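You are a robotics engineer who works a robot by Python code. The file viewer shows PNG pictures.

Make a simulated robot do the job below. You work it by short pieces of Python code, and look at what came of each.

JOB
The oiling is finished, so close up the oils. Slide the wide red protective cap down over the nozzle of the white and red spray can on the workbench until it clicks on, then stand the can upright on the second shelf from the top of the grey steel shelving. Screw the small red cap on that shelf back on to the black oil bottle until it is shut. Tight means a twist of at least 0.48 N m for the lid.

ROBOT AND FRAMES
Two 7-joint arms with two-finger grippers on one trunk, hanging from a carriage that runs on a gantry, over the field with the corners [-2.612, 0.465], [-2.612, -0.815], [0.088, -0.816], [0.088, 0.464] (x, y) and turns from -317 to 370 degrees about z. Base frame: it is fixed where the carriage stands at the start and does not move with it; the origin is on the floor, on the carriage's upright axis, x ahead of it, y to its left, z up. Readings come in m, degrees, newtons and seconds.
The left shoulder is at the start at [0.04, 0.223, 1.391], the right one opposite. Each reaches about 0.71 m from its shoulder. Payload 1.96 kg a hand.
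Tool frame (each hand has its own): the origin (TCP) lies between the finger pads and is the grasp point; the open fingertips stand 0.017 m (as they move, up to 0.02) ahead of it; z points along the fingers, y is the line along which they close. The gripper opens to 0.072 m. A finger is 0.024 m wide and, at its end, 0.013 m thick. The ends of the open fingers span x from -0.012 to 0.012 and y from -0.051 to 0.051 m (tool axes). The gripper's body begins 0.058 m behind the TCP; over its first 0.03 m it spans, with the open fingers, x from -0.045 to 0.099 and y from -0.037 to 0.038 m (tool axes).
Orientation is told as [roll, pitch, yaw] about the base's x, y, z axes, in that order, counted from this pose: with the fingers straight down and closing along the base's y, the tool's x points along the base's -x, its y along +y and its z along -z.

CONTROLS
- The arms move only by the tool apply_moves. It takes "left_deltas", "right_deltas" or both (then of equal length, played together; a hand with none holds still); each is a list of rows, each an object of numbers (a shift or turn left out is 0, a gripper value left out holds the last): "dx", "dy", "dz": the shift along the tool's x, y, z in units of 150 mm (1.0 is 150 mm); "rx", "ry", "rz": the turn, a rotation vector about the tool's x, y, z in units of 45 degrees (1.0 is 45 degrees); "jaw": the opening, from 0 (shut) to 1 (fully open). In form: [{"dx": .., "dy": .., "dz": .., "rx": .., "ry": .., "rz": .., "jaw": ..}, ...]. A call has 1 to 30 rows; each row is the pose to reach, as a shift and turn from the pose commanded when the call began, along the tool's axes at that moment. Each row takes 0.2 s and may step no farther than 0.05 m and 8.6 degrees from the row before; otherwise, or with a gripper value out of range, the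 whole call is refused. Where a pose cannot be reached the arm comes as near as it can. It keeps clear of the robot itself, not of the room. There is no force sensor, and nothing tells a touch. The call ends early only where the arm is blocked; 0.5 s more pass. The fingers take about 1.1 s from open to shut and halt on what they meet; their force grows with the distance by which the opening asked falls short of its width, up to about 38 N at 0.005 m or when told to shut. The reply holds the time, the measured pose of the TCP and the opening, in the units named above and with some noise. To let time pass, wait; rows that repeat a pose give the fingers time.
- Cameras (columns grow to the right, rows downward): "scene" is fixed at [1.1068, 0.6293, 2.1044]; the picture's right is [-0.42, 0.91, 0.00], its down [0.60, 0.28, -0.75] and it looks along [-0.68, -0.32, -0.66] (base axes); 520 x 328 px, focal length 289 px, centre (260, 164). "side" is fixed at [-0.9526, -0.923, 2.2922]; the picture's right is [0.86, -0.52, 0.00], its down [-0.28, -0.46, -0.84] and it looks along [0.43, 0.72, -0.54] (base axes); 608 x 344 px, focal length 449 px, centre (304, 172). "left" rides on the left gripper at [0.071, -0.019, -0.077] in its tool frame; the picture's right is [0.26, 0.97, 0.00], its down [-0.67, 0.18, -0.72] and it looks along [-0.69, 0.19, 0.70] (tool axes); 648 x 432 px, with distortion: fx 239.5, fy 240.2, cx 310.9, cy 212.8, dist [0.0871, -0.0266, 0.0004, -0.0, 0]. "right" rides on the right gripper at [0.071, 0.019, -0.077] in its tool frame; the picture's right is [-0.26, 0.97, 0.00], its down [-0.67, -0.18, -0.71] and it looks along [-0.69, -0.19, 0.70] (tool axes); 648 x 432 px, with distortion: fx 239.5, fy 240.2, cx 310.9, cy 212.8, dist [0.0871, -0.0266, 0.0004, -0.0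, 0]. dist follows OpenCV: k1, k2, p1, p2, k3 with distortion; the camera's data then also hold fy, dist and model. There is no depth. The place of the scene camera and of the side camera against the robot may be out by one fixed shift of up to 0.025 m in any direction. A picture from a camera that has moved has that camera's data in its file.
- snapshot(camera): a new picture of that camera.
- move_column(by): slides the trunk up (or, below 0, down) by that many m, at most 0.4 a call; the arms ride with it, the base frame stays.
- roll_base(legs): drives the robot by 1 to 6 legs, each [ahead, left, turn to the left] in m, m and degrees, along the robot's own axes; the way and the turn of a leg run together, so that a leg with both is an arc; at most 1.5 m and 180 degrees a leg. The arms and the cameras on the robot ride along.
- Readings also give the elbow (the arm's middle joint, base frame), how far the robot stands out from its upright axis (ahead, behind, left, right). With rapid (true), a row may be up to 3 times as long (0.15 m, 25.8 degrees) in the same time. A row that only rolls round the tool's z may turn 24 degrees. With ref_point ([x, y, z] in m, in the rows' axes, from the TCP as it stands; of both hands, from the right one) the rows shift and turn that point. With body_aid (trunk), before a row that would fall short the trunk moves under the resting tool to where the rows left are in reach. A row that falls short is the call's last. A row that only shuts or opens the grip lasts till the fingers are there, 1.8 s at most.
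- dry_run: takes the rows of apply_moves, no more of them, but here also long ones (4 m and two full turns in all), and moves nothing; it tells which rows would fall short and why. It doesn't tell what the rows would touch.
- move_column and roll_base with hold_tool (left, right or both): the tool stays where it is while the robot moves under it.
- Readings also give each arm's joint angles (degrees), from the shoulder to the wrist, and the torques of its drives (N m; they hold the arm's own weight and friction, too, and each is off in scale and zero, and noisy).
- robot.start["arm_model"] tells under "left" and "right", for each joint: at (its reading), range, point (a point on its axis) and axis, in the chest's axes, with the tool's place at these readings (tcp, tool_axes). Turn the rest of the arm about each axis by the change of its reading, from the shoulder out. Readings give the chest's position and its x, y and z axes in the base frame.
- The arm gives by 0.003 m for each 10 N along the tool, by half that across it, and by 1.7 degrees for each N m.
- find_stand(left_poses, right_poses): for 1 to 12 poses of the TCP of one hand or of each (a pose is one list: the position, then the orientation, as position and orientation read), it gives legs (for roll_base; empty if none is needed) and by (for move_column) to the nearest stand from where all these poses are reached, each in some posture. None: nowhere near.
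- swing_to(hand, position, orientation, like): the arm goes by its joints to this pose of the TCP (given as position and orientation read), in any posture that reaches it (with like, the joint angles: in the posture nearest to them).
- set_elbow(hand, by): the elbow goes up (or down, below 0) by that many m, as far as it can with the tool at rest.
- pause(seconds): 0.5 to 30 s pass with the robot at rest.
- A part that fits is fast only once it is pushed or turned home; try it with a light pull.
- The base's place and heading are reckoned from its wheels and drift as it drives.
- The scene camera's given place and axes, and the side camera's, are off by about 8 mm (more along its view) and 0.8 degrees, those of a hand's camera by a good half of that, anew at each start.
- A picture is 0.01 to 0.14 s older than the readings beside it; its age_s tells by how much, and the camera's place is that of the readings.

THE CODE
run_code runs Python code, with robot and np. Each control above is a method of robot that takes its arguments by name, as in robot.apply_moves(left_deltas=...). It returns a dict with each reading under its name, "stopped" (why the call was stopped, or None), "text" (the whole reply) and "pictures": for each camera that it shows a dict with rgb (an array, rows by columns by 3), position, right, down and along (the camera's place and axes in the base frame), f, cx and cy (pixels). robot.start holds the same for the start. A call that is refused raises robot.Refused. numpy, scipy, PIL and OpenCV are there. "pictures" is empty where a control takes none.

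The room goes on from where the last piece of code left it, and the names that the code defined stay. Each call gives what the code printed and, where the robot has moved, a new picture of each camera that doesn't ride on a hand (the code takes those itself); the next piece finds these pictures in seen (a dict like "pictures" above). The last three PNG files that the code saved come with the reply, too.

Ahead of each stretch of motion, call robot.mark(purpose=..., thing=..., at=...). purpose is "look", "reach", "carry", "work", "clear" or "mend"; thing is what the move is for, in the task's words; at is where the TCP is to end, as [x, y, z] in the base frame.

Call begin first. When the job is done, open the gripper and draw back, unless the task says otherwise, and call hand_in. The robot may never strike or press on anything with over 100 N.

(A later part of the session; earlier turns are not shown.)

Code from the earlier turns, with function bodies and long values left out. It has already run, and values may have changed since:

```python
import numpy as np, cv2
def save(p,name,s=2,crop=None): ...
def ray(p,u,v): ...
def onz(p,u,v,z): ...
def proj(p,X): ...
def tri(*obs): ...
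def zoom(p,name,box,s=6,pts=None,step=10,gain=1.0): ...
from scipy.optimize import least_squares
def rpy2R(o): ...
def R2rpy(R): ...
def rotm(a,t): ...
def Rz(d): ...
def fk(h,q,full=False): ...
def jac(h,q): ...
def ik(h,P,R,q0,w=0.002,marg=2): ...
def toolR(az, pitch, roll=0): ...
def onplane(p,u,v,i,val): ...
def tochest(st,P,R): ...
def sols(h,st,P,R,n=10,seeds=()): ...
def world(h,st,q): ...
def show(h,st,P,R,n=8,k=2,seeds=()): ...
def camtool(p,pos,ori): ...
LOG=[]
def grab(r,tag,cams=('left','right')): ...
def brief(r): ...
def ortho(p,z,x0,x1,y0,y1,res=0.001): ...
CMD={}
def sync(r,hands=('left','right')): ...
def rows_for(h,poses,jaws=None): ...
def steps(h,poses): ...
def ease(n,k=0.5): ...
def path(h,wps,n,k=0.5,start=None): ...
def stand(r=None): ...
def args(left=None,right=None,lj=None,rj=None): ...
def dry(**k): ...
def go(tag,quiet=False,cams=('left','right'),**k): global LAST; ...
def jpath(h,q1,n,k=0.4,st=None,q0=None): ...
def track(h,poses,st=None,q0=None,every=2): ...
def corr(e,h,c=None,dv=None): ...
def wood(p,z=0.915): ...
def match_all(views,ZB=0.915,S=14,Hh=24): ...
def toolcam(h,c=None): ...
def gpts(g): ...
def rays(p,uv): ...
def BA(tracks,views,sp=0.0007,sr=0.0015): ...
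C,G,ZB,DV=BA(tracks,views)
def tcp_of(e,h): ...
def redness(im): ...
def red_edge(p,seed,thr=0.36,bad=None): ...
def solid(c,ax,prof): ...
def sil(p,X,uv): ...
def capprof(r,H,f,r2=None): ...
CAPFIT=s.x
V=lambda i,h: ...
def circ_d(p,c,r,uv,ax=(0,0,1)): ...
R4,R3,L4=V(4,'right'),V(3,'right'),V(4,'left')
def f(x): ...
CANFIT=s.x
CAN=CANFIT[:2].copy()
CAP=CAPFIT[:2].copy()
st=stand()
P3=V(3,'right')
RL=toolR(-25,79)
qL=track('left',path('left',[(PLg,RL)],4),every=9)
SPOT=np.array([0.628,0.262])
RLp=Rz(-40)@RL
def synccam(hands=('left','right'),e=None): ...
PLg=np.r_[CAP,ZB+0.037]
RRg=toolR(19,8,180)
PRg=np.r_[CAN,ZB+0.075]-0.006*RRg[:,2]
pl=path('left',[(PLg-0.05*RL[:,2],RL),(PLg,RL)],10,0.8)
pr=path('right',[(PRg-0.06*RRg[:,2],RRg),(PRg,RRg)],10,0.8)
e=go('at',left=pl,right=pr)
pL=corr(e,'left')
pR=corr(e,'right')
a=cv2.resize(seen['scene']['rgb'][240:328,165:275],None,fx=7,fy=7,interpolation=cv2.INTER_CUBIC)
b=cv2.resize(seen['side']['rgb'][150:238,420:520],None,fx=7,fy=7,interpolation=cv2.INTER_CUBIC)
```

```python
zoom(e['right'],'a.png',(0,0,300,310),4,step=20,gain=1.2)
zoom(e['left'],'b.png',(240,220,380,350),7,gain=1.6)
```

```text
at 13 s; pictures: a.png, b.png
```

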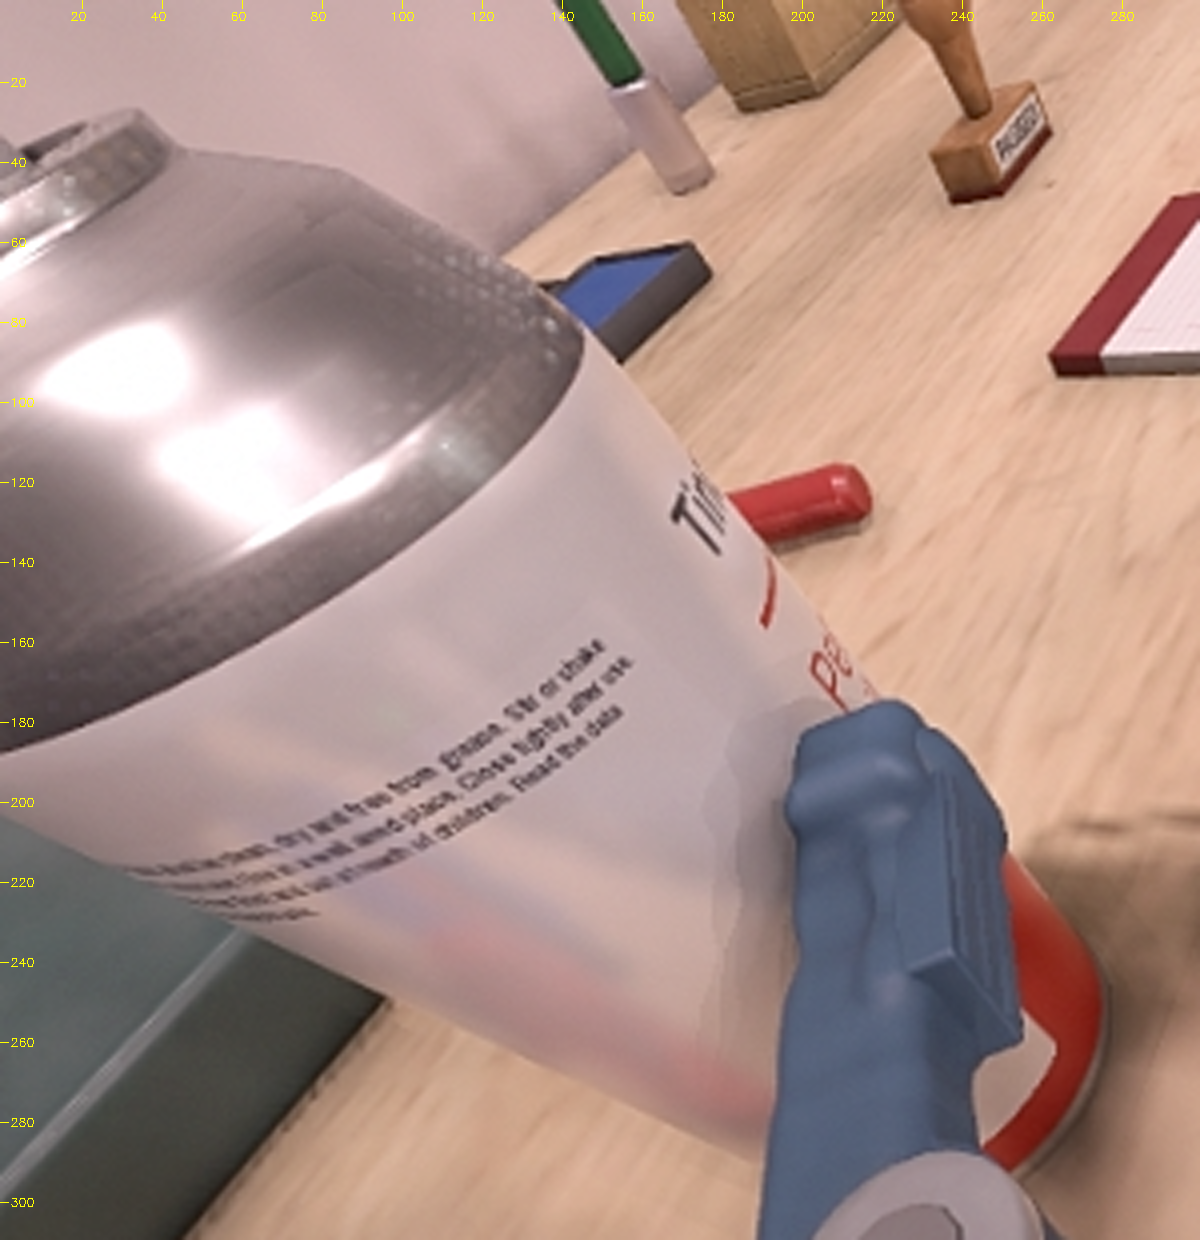

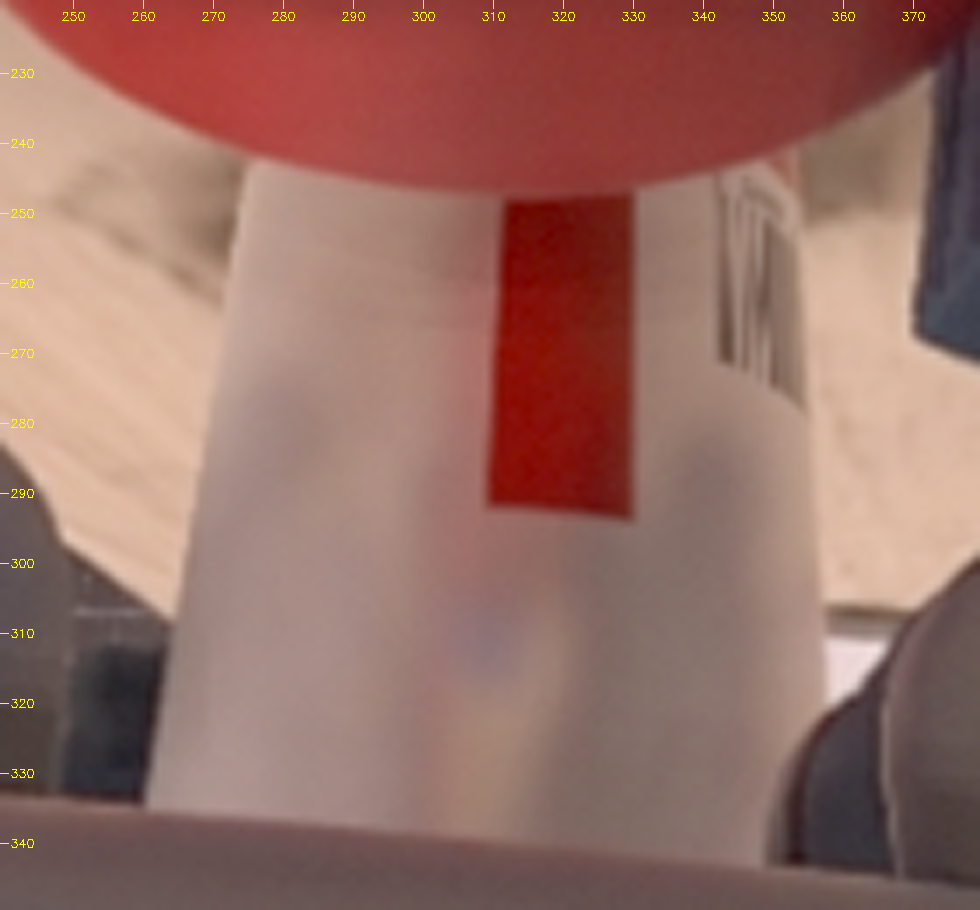

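```python
R5,L5=corr(e,'right'),corr(e,'left')
def f(x):
    cx,cy,ax,ay,dz=x;r=0.0314;a=np.array([ax,ay,1.]);a/=np.linalg.norm(a);c=lambda h:np.array([cx,cy,ZB+dz])+a*h;B=solid(c(0),a,[(0,r),(.1253,r)])
    return np.r_[circ_d(R5,c(.1253),r,[(0,188),(30,176),(60,161.5),(90,143),(120,119.5),(138,100),(145.5,85)],a),
      sil(R5,B,[(155,92),(174,117),(200,150),(262,226),(0,204),(40,223.5),(94,248.5),(180,286)]),
      circ_d(R5,c(0),r,[(277,252),(272,272),(260,289)],a),
      sil(L5,B,[(274.5,245),(270.5,268),(264,310),(260.5,333),(354,255),(355.3,280),(357.5,315)])]
s=least_squares(f,[.76,.25,0,0,0],x_scale=.001);print(s.x.round(4),s.fun.round(1))
P,R=tcp_of(e,'right');a=np.array([s.x[2],s.x[3],1]);c=np.array([s.x[0],s.x[1],ZB])+a*0.075;print('can in right tool',R.T@(c-P))
# stripe bearing before and now
def hit(p,u,v,c,r=0.0314):
    o,d=ray(p,u,v);o2=o[:2]-c;A=d[:2]@d[:2];B=o2@d[:2];t=(-B-np.sqrt(B*B-A*(o2@o2-r*r)))/A;X=o+t*d
    return np.degrees(np.arctan2(X[1]-c[1],X[0]-c[0])).round(1),(X[2]-ZB).round(4)
print('before',hit(L4,237.5,205.5,CAN),hit(L4,249.5,207,CAN),'now',hit(L5,309.3,291.7,s.x[:2]),hit(L5,330,293.7,s.x[:2]))
s1=robot.snapshot(camera='right')['pictures']['right'];print(np.abs(s1['rgb'].astype(int)-e['right']['rgb']).mean())
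```

```text
[ 7.501e-01  2.583e-01 -3.200e-03 -8.300e-03  3.000e-04] [ 0.6 -0.4 -0.1 -0.3 -0.4 -0.1  1.2  1.2  0.2 -0.4  0.3  0.4  0.9  1.
 -0.7  1.3  0.3 -0.   0.4  0.5 -0.1 -0.6  0.7  0.9  1.3]
can in right tool [ 0.00145293 -0.08128551  0.01567125]
before (np.float64(170.8), np.float64(0.0563)) (np.float64(147.8), np.float64(0.0559)) now (np.float64(171.9), np.float64(0.0565)) (np.float64(148.5), np.float64(0.0563))
8.6953434594574
at 13 s; pictures: none, as the robot has not moved
```

```python
CAN2=s.x[:2].copy()
save(np.hstack([e['right']['rgb'],s1['rgb']]),'a.png',1)
RLh=Rz(-35)@RL
PLh=np.array([0.603,0.272,1.14])
pl=[CMD['left']]*5+path('left',[(PLg+[-0.004,0.002,0.04],RL),(PLh+[0.015,0.005,-0.05],Rz(-22)@RL),(PLh,RLh)],10,0.6)
PRb=PRg-0.065*RRg[:,2]+0.005*RRg[:,1]
pr=path('right',[(PRg-0.012*RRg[:,2]+0.004*RRg[:,1],RRg),(PRb,RRg)],7,0.7);pr+=[pr[-1]]*8
track('left',pl,every=3)
dry(left=pl,right=pr,lj=[0]*15)
st2=(0.086,0.1705+0.075,0.08,1.1607)
RRg2=toolR(20,8,180);PRg2=np.r_[CAN2,ZB+0.075]-0.006*RRg2[:,2];print(PRb+[0,0.075,0],PRg2)
q=track('right',[(PRg2,RRg2)],st=st2)
SPOT=np.array([0.625,0.33]);RRs=toolR(50,8,180)
track('right',[(np.r_[SPOT,ZB+0.075]-0.006*RRs[:,2],RRs)],st=st2,q0=q)
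track('left',[(np.r_[SPOT,ZB+z],RLp) for z in(0.21,0.15)],st=st2,q0=[120,-6,0,35,-50,-75,-10],every=1)
```

```text
0 [0.656 0.273 0.939] z [ 0.17 -0.08 -0.98] q [103. -13. -16.  37. -35. -50.  16.] el [0.38 0.34 1.19] wr [0.63 0.29 1.11] 
3 [0.656 0.273 0.939] z [ 0.17 -0.08 -0.98] q [103. -13. -16.  37. -35. -50.  16.] el [0.38 0.34 1.19] wr [0.63 0.29 1.11] 
6 [0.653 0.275 0.973] z [ 0.17 -0.08 -0.98] q [109. -14. -16.  41. -38. -51.  18.] el [0.38 0.34 1.22] wr [0.62 0.29 1.14] 
9 [0.631 0.277 1.053] z [ 0.15 -0.12 -0.98] q [121. -12. -15.  46. -50. -56.  12.] el [0.36 0.35 1.27] wr [0.61 0.3  1.22] 
12 [0.609 0.275 1.119] z [ 0.11 -0.15 -0.98] q [127.  -7.  -8.  43. -58. -67.   5.] el [0.35 0.36 1.3 ] wr [0.59 0.3  1.29] 
14 [0.603 0.272 1.14 ] z [ 0.1  -0.17 -0.98] q [128.  -5.  -2.  40. -58. -74.   1.] el [0.35 0.37 1.3 ] wr [0.59 0.3  1.31] 
left 15 max step [0.0301 5.5634]
right 15 max step [0.013 0.   ]
every row is in reach
[0.70300805 0.22583015 0.98685922] [0.74446693 0.25631334 0.97781297]
0 [0.744 0.256 0.978] z [ 0.93  0.34 -0.14] q [ 70.   3.  87.  44. -13.  21.  81.] el [0.37 0.04 1.07] wr [0.58 0.2  1.  ] 
0 [0.621 0.325 0.978] z [ 0.64  0.76 -0.14] q [ 73.  17.  79.  77. -13.  11.  79.] el [ 0.37 -0.03  1.08] wr [0.51 0.19 1.  ] 
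0 [0.625 0.33  1.112] z [ 0.08 -0.17 -0.98] q [119.  -6.   5.  31. -45. -79. -13.] el [0.37 0.44 1.26] wr [0.61 0.36 1.28] 
1 [0.625 0.33  1.052] z [ 0.08 -0.17 -0.98] q [118.  -9.  -7.  40. -49. -64. -12.] el [0.37 0.43 1.26] wr [0.61 0.36 1.22]
at 13 s; pictures: scene, side, a.png
```

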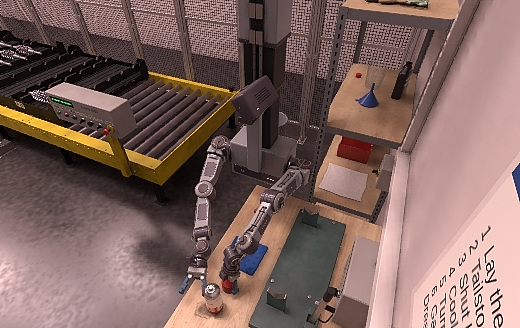

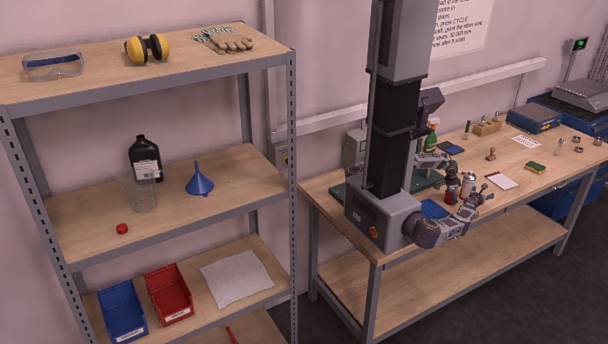

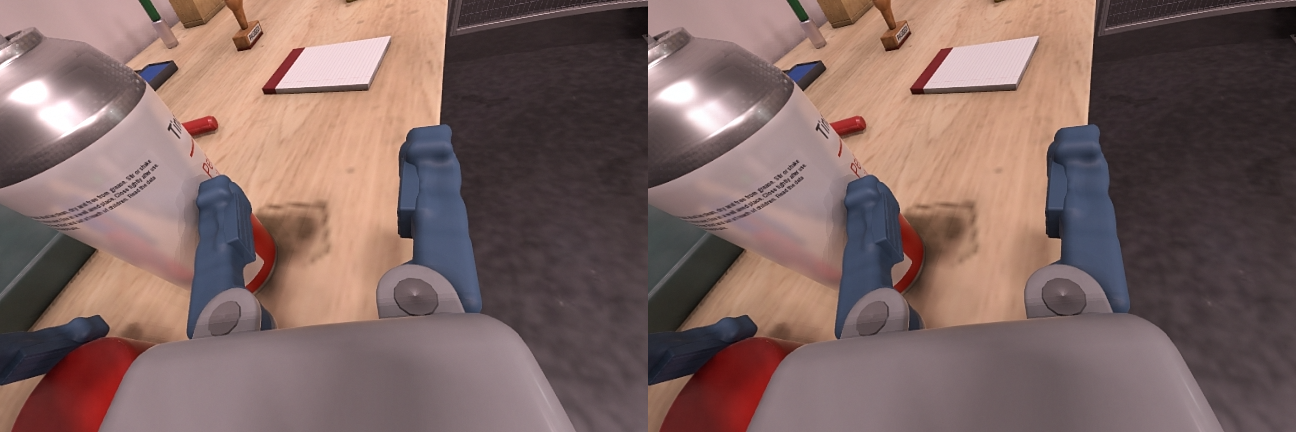

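```python
robot.mark(purpose='mend',thing='spray can: draw the right hand back for a new approach while the left grips the wide red cap',at=[float(v) for v in PRb])
e=go('gripcap',left=[CMD['left']]*7,right=pr[:7],lj=[0]*7)
save(e['left'],'a.png',2);save(e['right'],'b.png',2)
```

```text
stopped : None
time : 15.2
left_position : [0.6574, 0.272, 0.939]
left_orientation : [-0.2, -11.0, -25.0]
left_finger_gap : 0.0704
left_joint angles : [102.6, -12.9, -15.4, 34.9, -34.3, -51.4, 15.9]
left_joint torques : [22.72, 0.69, -0.75, -4.92, 0.17, 0.21, -0.11]
left_elbow : [0.3812, 0.3408, 1.1933]
right_position : [0.702, 0.1506, 0.9874]
right_orientation : [1.2, 81.9, -159.9]
right_finger_gap : 0.072
right_joint angles : [70.2, 17.8, 86.0, 71.0, -15.7, 33.9, 77.8]
right_joint torques : [15.12, -0.64, 5.24, 2.34, -2.07, -0.13, 0.0]
right_elbow : [0.3656, -0.1085, 1.0725]
robot x, y, heading : [0.0859, 0.1674, 0.1]
chest position : [0.0861, 0.1705, 1.1606]
left meas-cmd mm [ 1.4 -1.4  0. ] deg [-0.18  0.08 -0.04]
right meas-cmd mm [-1.  -0.2  0.5] deg [-0.19  0.04 -0.09]
at 15 s; pictures: scene, side, a.png, b.png
```

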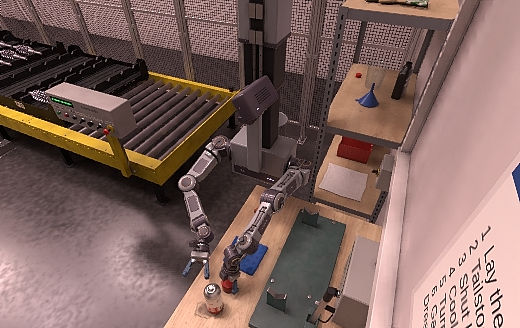

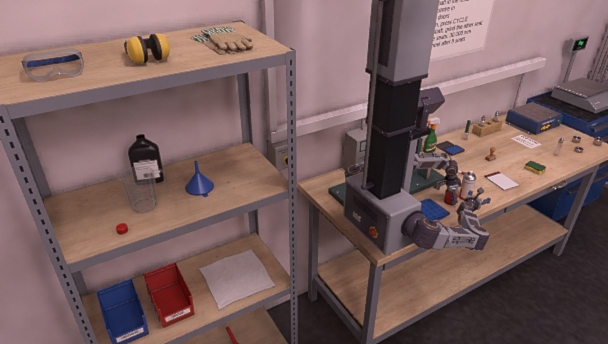

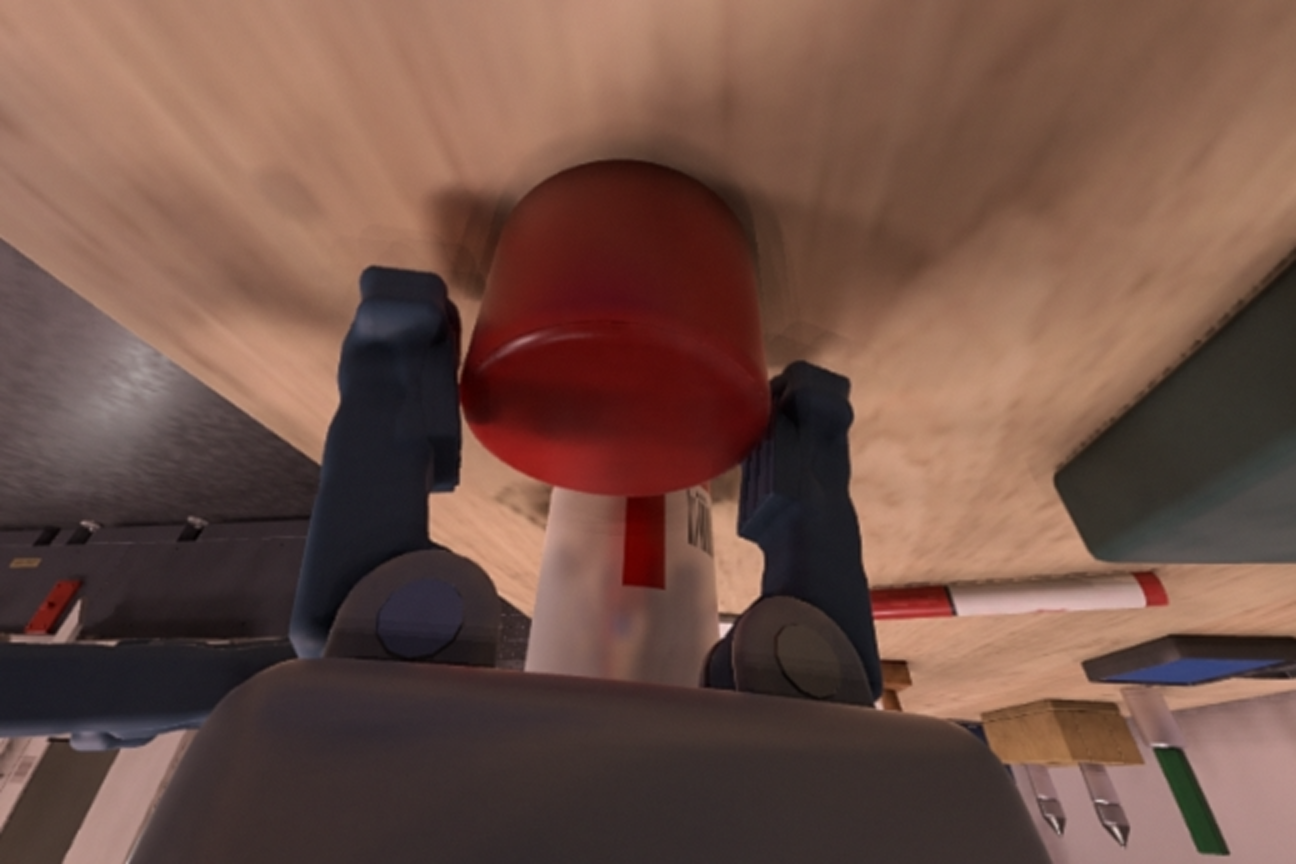

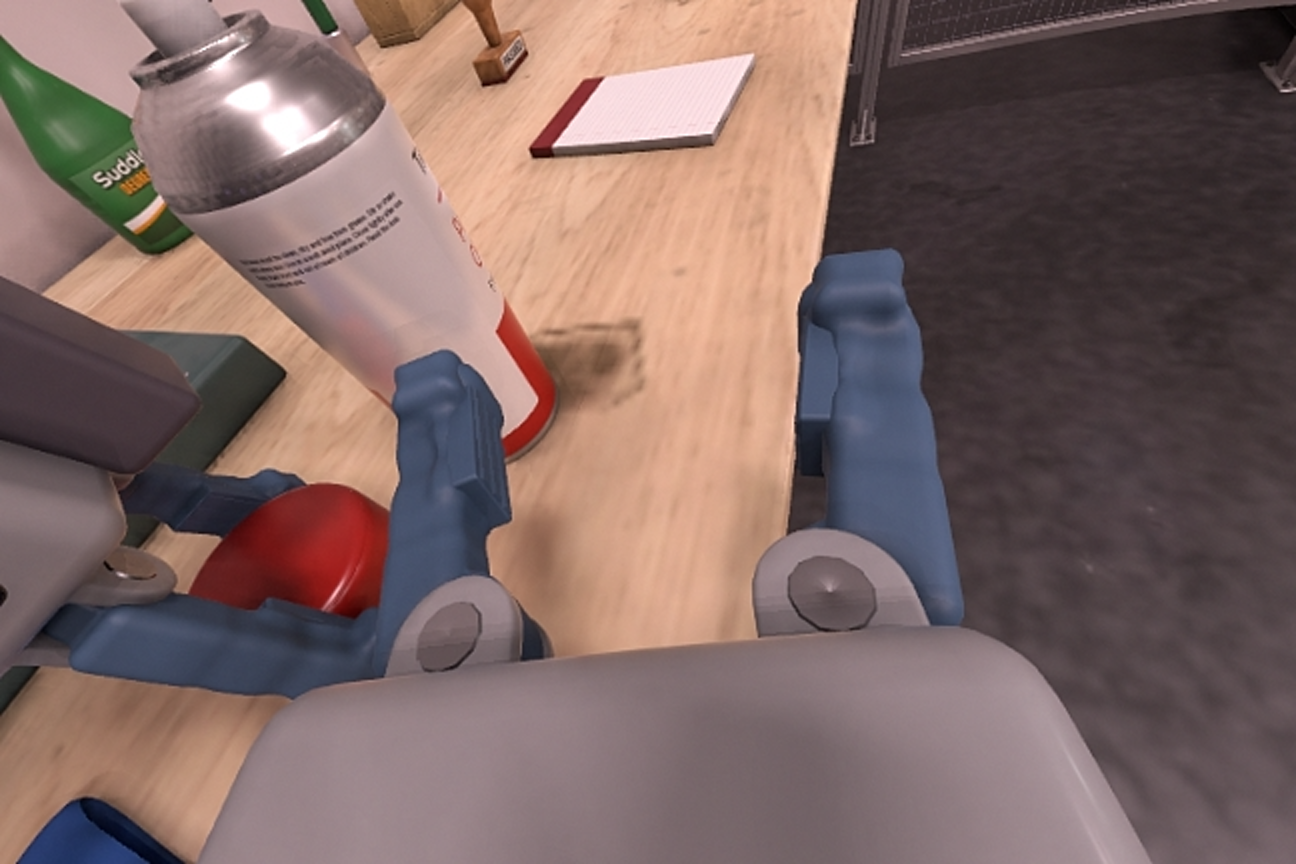

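```python
robot.mark(purpose='carry',thing='wide red protective cap',at=[float(v) for v in PLh])
pl=path('left',[(PLg+[-0.004,0.004,0.04],RL),(PLh+[0.015,0.010,-0.05],Rz(-22)@RL),(PLh,RLh)],11,0.7)
e=go('liftcap',left=pl,lj=[0]*11)
save(e['left'],'a.png',2);save(e['right'],'b.png',2)
```

```text
stopped : None
time : 17.9
left_position : [0.6051, 0.2703, 1.1401]
left_orientation : [0.1, -10.7, -60.1]
left_finger_gap : 0.0704
left_joint angles : [126.6, -4.5, -0.4, 38.1, -57.6, -75.9, 0.9]
left_joint torques : [20.99, 0.93, 0.72, -4.56, 0.03, 0.25, -0.12]
left_elbow : [0.3525, 0.3738, 1.2925]
right_position : [0.7021, 0.1507, 0.9875]
right_orientation : [1.3, 81.9, -159.7]
right_finger_gap : 0.072
right_joint angles : [70.4, 18.0, 86.2, 71.3, -15.4, 34.0, 77.8]
right_joint torques : [14.75, -1.37, 5.37, 2.15, -1.94, -0.13, 0.02]
right_elbow : [0.3658, -0.1053, 1.0715]
robot x, y, heading : [0.0859, 0.1674, 0.1]
chest position : [0.0855, 0.1693, 1.1587]
left meas-cmd mm [ 2.1 -1.7  0.1] deg [ 0.31  0.06 -0.08]
right meas-cmd mm [-0.9 -0.1  0.6] deg [-0.21  0.03  0.01]
at 18 s; pictures: scene, side, a.png, b.png
```

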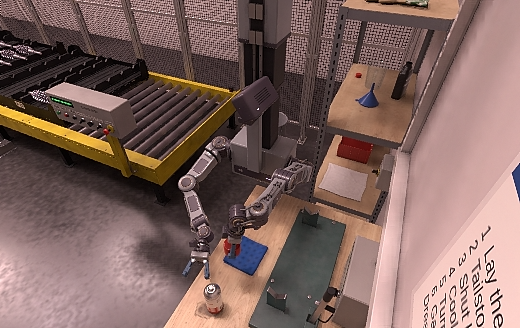

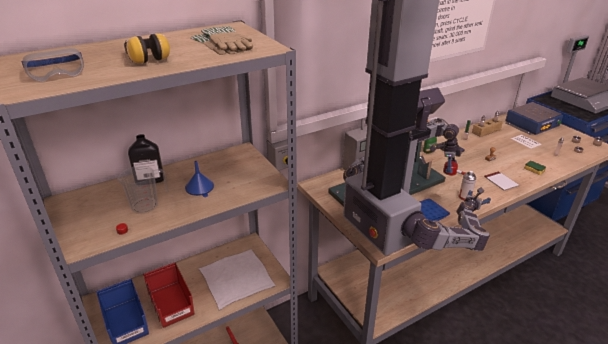

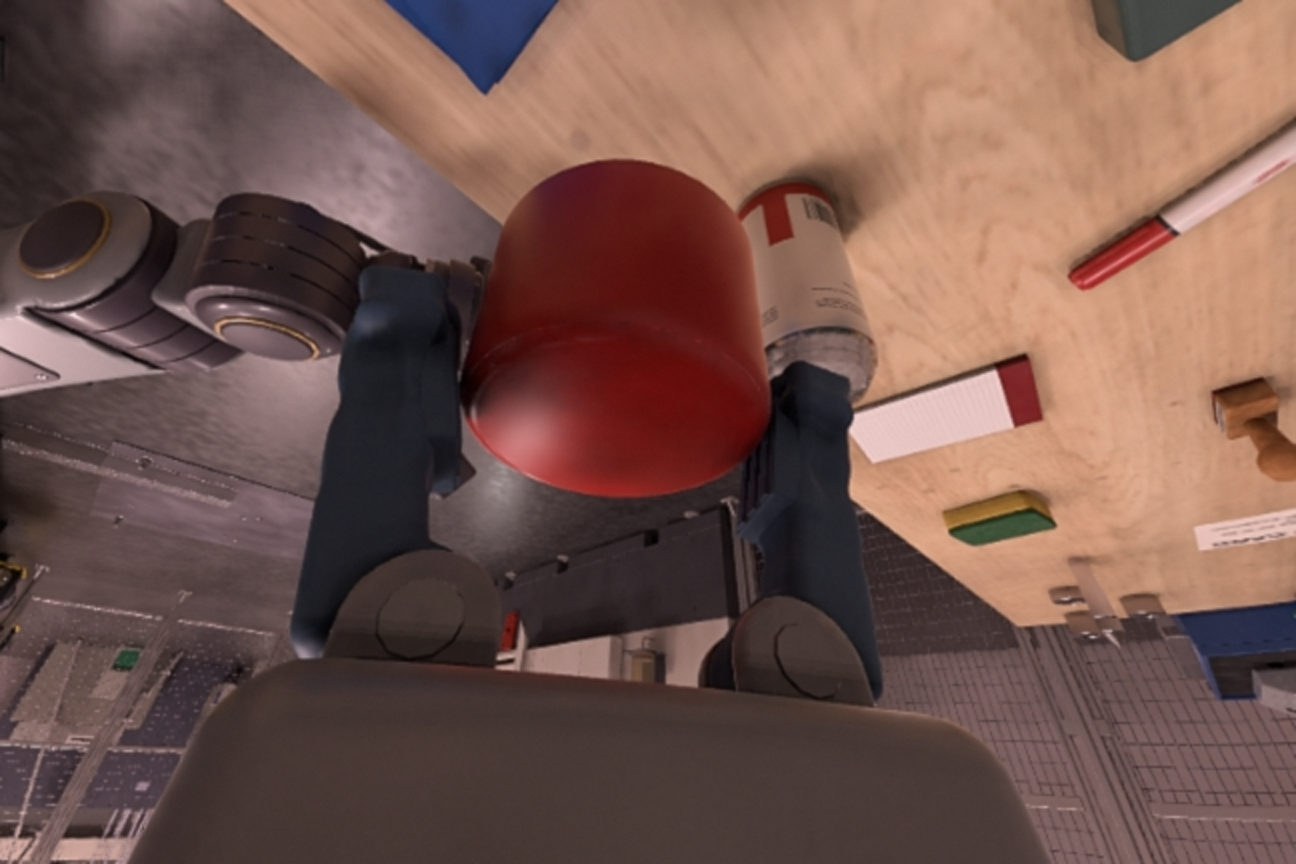

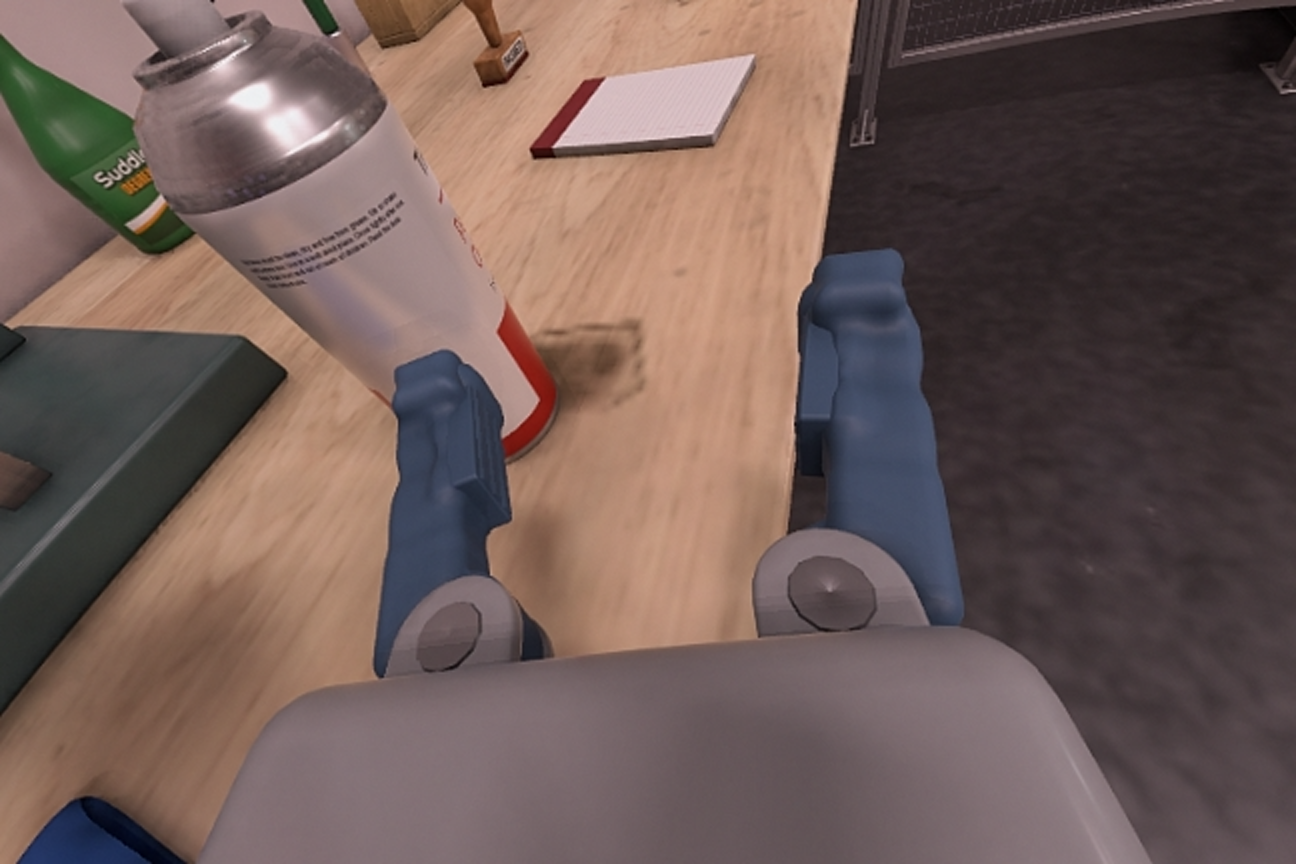

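```python
robot.mark(purpose='mend',thing='spray can: line the right hand up with its new place',at=[0.744,0.256,0.978])
r=robot.roll_base(legs=[[-0.004,0.079,0]]);LAST=r;brief(r);e=grab(r,'base2');synccam()
print(CMD['left'][0],CMD['right'][0])
pR=corr(e,'right');pL=corr(e,'left')
CANP=[(0,.0314),(.0159,.0314),(.1253,.0314)]
zoom(pR,'a.png',(170,0,480,300),4,step=20,pts=proj(pR,solid(np.r_[CAN2,ZB],[0,0,1],CANP)))
save(e['left'],'b.png',2)
```

```text
stopped : None
time : 19.4
left_position : [0.6006, 0.3485, 1.1397]
left_orientation : [0.0, -10.9, -60.0]
left_finger_gap : 0.0704
left_joint angles : [126.6, -4.5, -0.4, 38.1, -57.5, -75.8, 0.9]
left_joint torques : [20.94, 1.09, 0.43, -4.77, 0.03, 0.23, -0.09]
left_elbow : [0.346, 0.4527, 1.292]
right_position : [0.6969, 0.2265, 0.9872]
right_orientation : [1.4, 81.9, -159.6]
right_finger_gap : 0.072
right_joint angles : [70.4, 18.0, 86.2, 71.3, -15.4, 34.0, 77.8]
right_joint torques : [14.84, -1.03, 5.23, 2.11, -1.95, -0.18, 0.04]
right_elbow : [0.3633, -0.0286, 1.072]
robot x, y, heading : [0.0812, 0.2479, -0.1]
chest position : [0.0805, 0.2469, 1.1583]
[0.60090585 0.34778332 1.1411435 ] [0.69890225 0.22862795 0.98721999]
at 19 s; pictures: scene, side, a.png, b.png
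```

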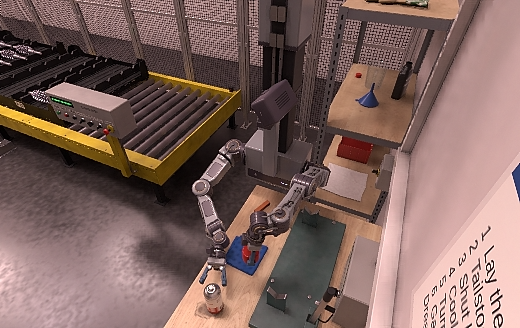

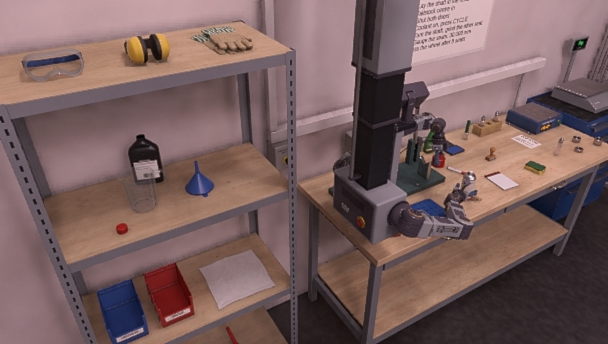

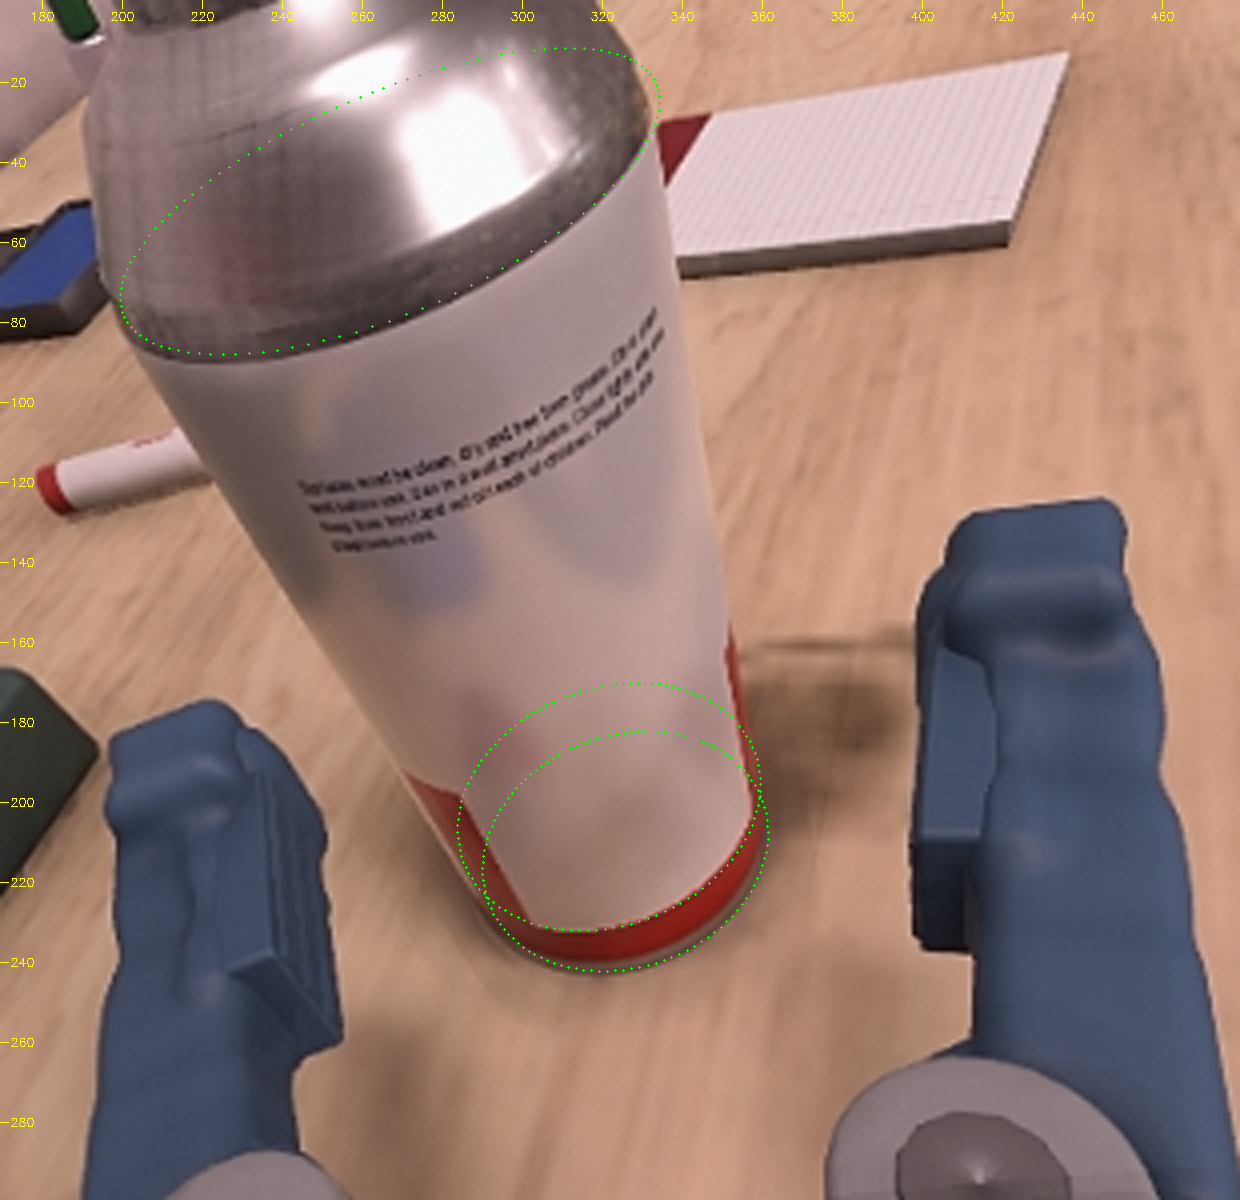

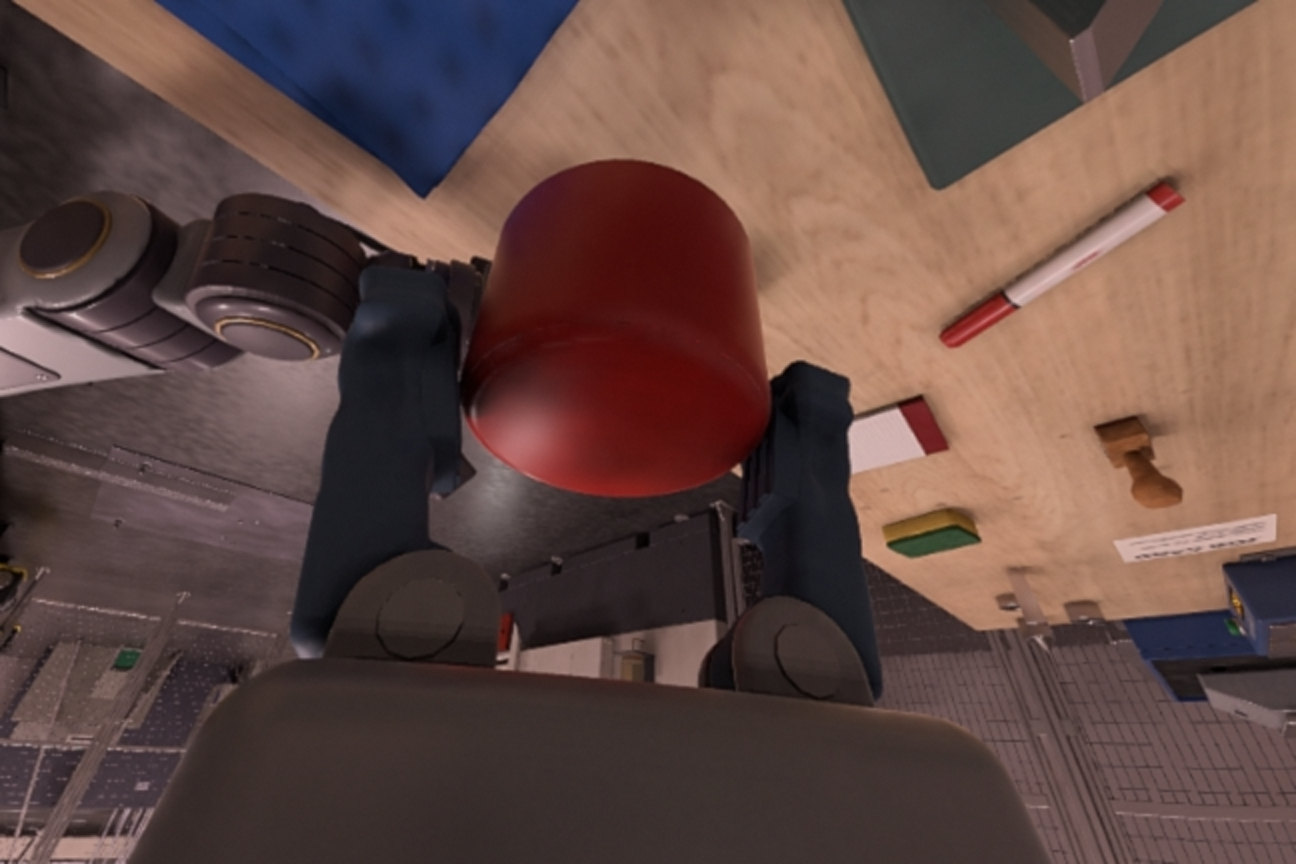

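```python
def f(x):
    cx,cy,dz=x;r=0.0314;a=np.array([0,0,1.]);c=lambda h:np.array([cx,cy,ZB+dz])+a*h;B=solid(c(0),a,[(0,r),(.1253,r)])
    return np.r_[circ_d(pR,c(.1253),r,[(205,87),(222,90.2),(245,88),(270,80.5),(295,67.5),(315,53),(329,37)],a),
      sil(pR,B,[(338.5,63),(344,103),(351.5,155),(216,106),(243,150),(268,191)]),
      circ_d(pR,c(0.0159),r,[(305,231.5),(320,232),(340,225),(353,211.5)],a)]
s=least_squares(f,[.75,.26,0],x_scale=.001);print(s.x.round(4),s.fun.round(1));CAN2=s.x[:2].copy()
RRg2=toolR(21,8,180);PRg2=np.r_[CAN2,ZB+0.075]-0.006*RRg2[:,2]
pr=path('right',[(PRg2-0.038*RRg2[:,2],RRg2),(PRg2-0.02*RRg2[:,2],RRg2),(PRg2,RRg2)],8,0.6)
for P,R in pr: print((R.T@(np.r_[CAN2,ZB+0.075]-P)).round(4))
dry(right=pr)
robot.mark(purpose='reach',thing='spray can',at=[float(v) for v in PRg2])
e=go('atcan',right=pr)
pR=corr(e,'right')
zoom(pR,'a.png',(140,0,520,350),3,step=20,pts=proj(pR,solid(np.r_[CAN2,ZB],[0,0,1],CANP)))
P,R=tcp_of(e,'right');print('can in tool',R.T@(np.r_[CAN2,ZB+0.075]-P))
```

```text
[ 7.499e-01  2.594e-01 -6.000e-04] [ 0.5  0.1  0.3  0.4 -0.3 -0.5 -0.2  0.9  0.3 -0.4 -0.6 -0.   0.6 -0.2
 -0.2  0.1 -0.5]
[-0.0013 -0.0088  0.0561]
[-0.0006 -0.0038  0.0509]
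[0.     0.     0.0438]
[0.0001 0.0004 0.0348]
[0.     0.     0.0251]
[-0.     -0.      0.0167]
[-0.      0.      0.0101]
[-0.     0.     0.006]
right 8 max step [0.0097 0.8829]
every row is in reach
stopped : None
time : 21.3
left_position : [0.6006, 0.3489, 1.1398]
left_orientation : [0.0, -10.9, -60.0]
left_finger_gap : 0.0704
left_joint angles : [126.6, -4.5, -0.4, 38.1, -57.5, -75.8, 0.9]
left_joint torques : [20.85, 1.82, 0.65, -4.74, 0.02, 0.23, -0.11]
left_elbow : [0.3474, 0.4498, 1.2928]
right_position : [0.7437, 0.2566, 0.9782]
right_orientation : [1.3, 82.0, -157.5]
right_finger_gap : 0.072
right_joint angles : [70.7, 2.3, 87.2, 41.9, -11.7, 18.6, 81.8]
right_joint torques : [16.0, -2.27, 3.72, 1.27, -2.04, -0.05, 0.03]
right_elbow : [0.368, 0.045, 1.0732]
robot x, y, heading : [0.0812, 0.2483, -0.1]
chest position : [0.0812, 0.2487, 1.158]
left meas-cmd mm [-0.3  1.1 -1.3] deg [-0.02  0.06 -0.06]
right meas-cmd mm [-0.7 -0.7  0.4] deg [-0.17 -0.07  0.21]
can in tool [5.43476194e-06 3.97093653e-04 5.76897755e-03]
at 21 s; pictures: scene, side, a.png
```

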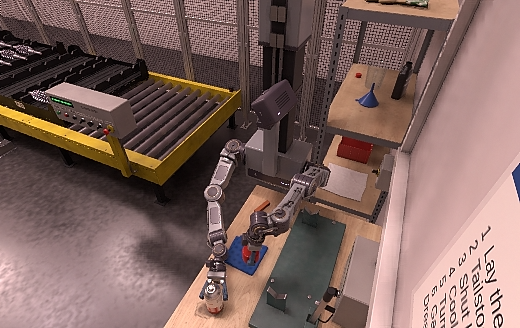

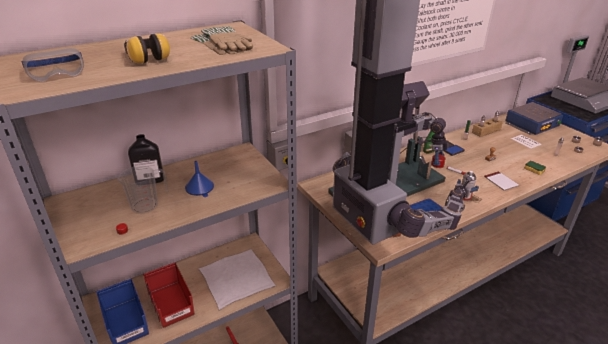

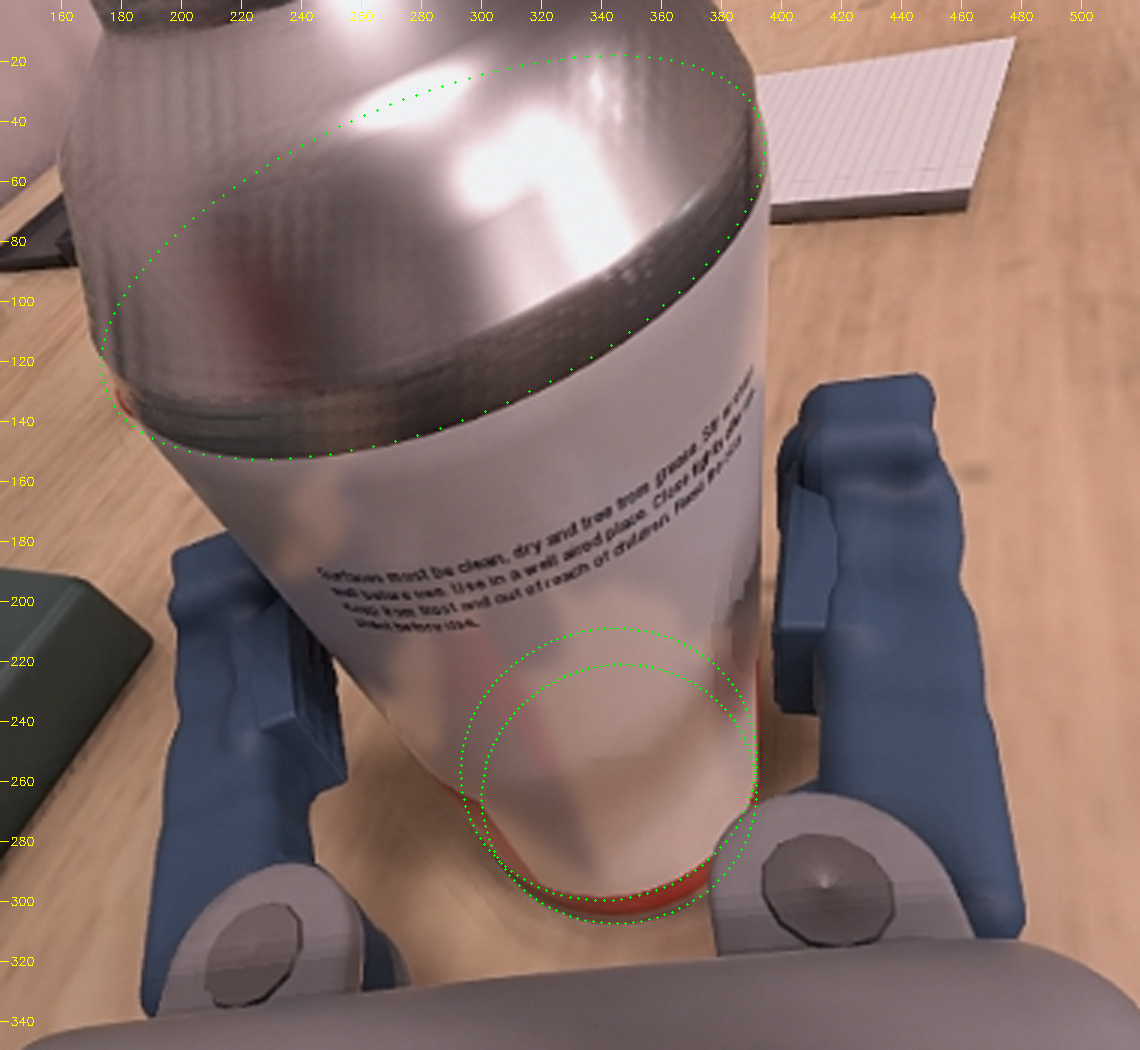

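```python
e=go('gripcan',right=[CMD['right']],rj=[0])
pR=corr(e,'right')
zoom(pR,'a.png',(140,0,520,350),3,step=20,pts=proj(pR,solid(np.r_[CAN2,ZB],[0,0,1],CANP)))
```

```text
stopped : None
time : 22.5
left_position : [0.6006, 0.3488, 1.1398]
left_orientation : [0.0, -10.9, -60.0]
left_finger_gap : 0.0704
left_joint angles : [126.6, -4.5, -0.4, 38.1, -57.5, -75.8, 0.9]
left_joint torques : [21.06, 1.19, 0.51, -4.73, -0.01, 0.23, -0.07]
left_elbow : [0.3474, 0.4498, 1.2928]
right_position : [0.7437, 0.2565, 0.9782]
right_orientation : [1.5, 82.0, -157.4]
right_finger_gap : 0.0668
right_joint angles : [70.7, 2.3, 87.1, 41.9, -11.7, 18.6, 81.8]
right_joint torques : [15.84, -1.91, 3.71, 1.6, -1.85, -0.06, 0.04]
right_elbow : [0.368, 0.045, 1.0732]
robot x, y, heading : [0.0812, 0.2482, -0.1]
chest position : [0.0812, 0.2486, 1.158]
left meas-cmd mm [-0.3  1.  -1.3] deg [-0.02  0.06 -0.06]
right meas-cmd mm [-0.7 -0.8  0.4] deg [-0.19 -0.08  0.11]
at 23 s; pictures: scene, side, a.png
```

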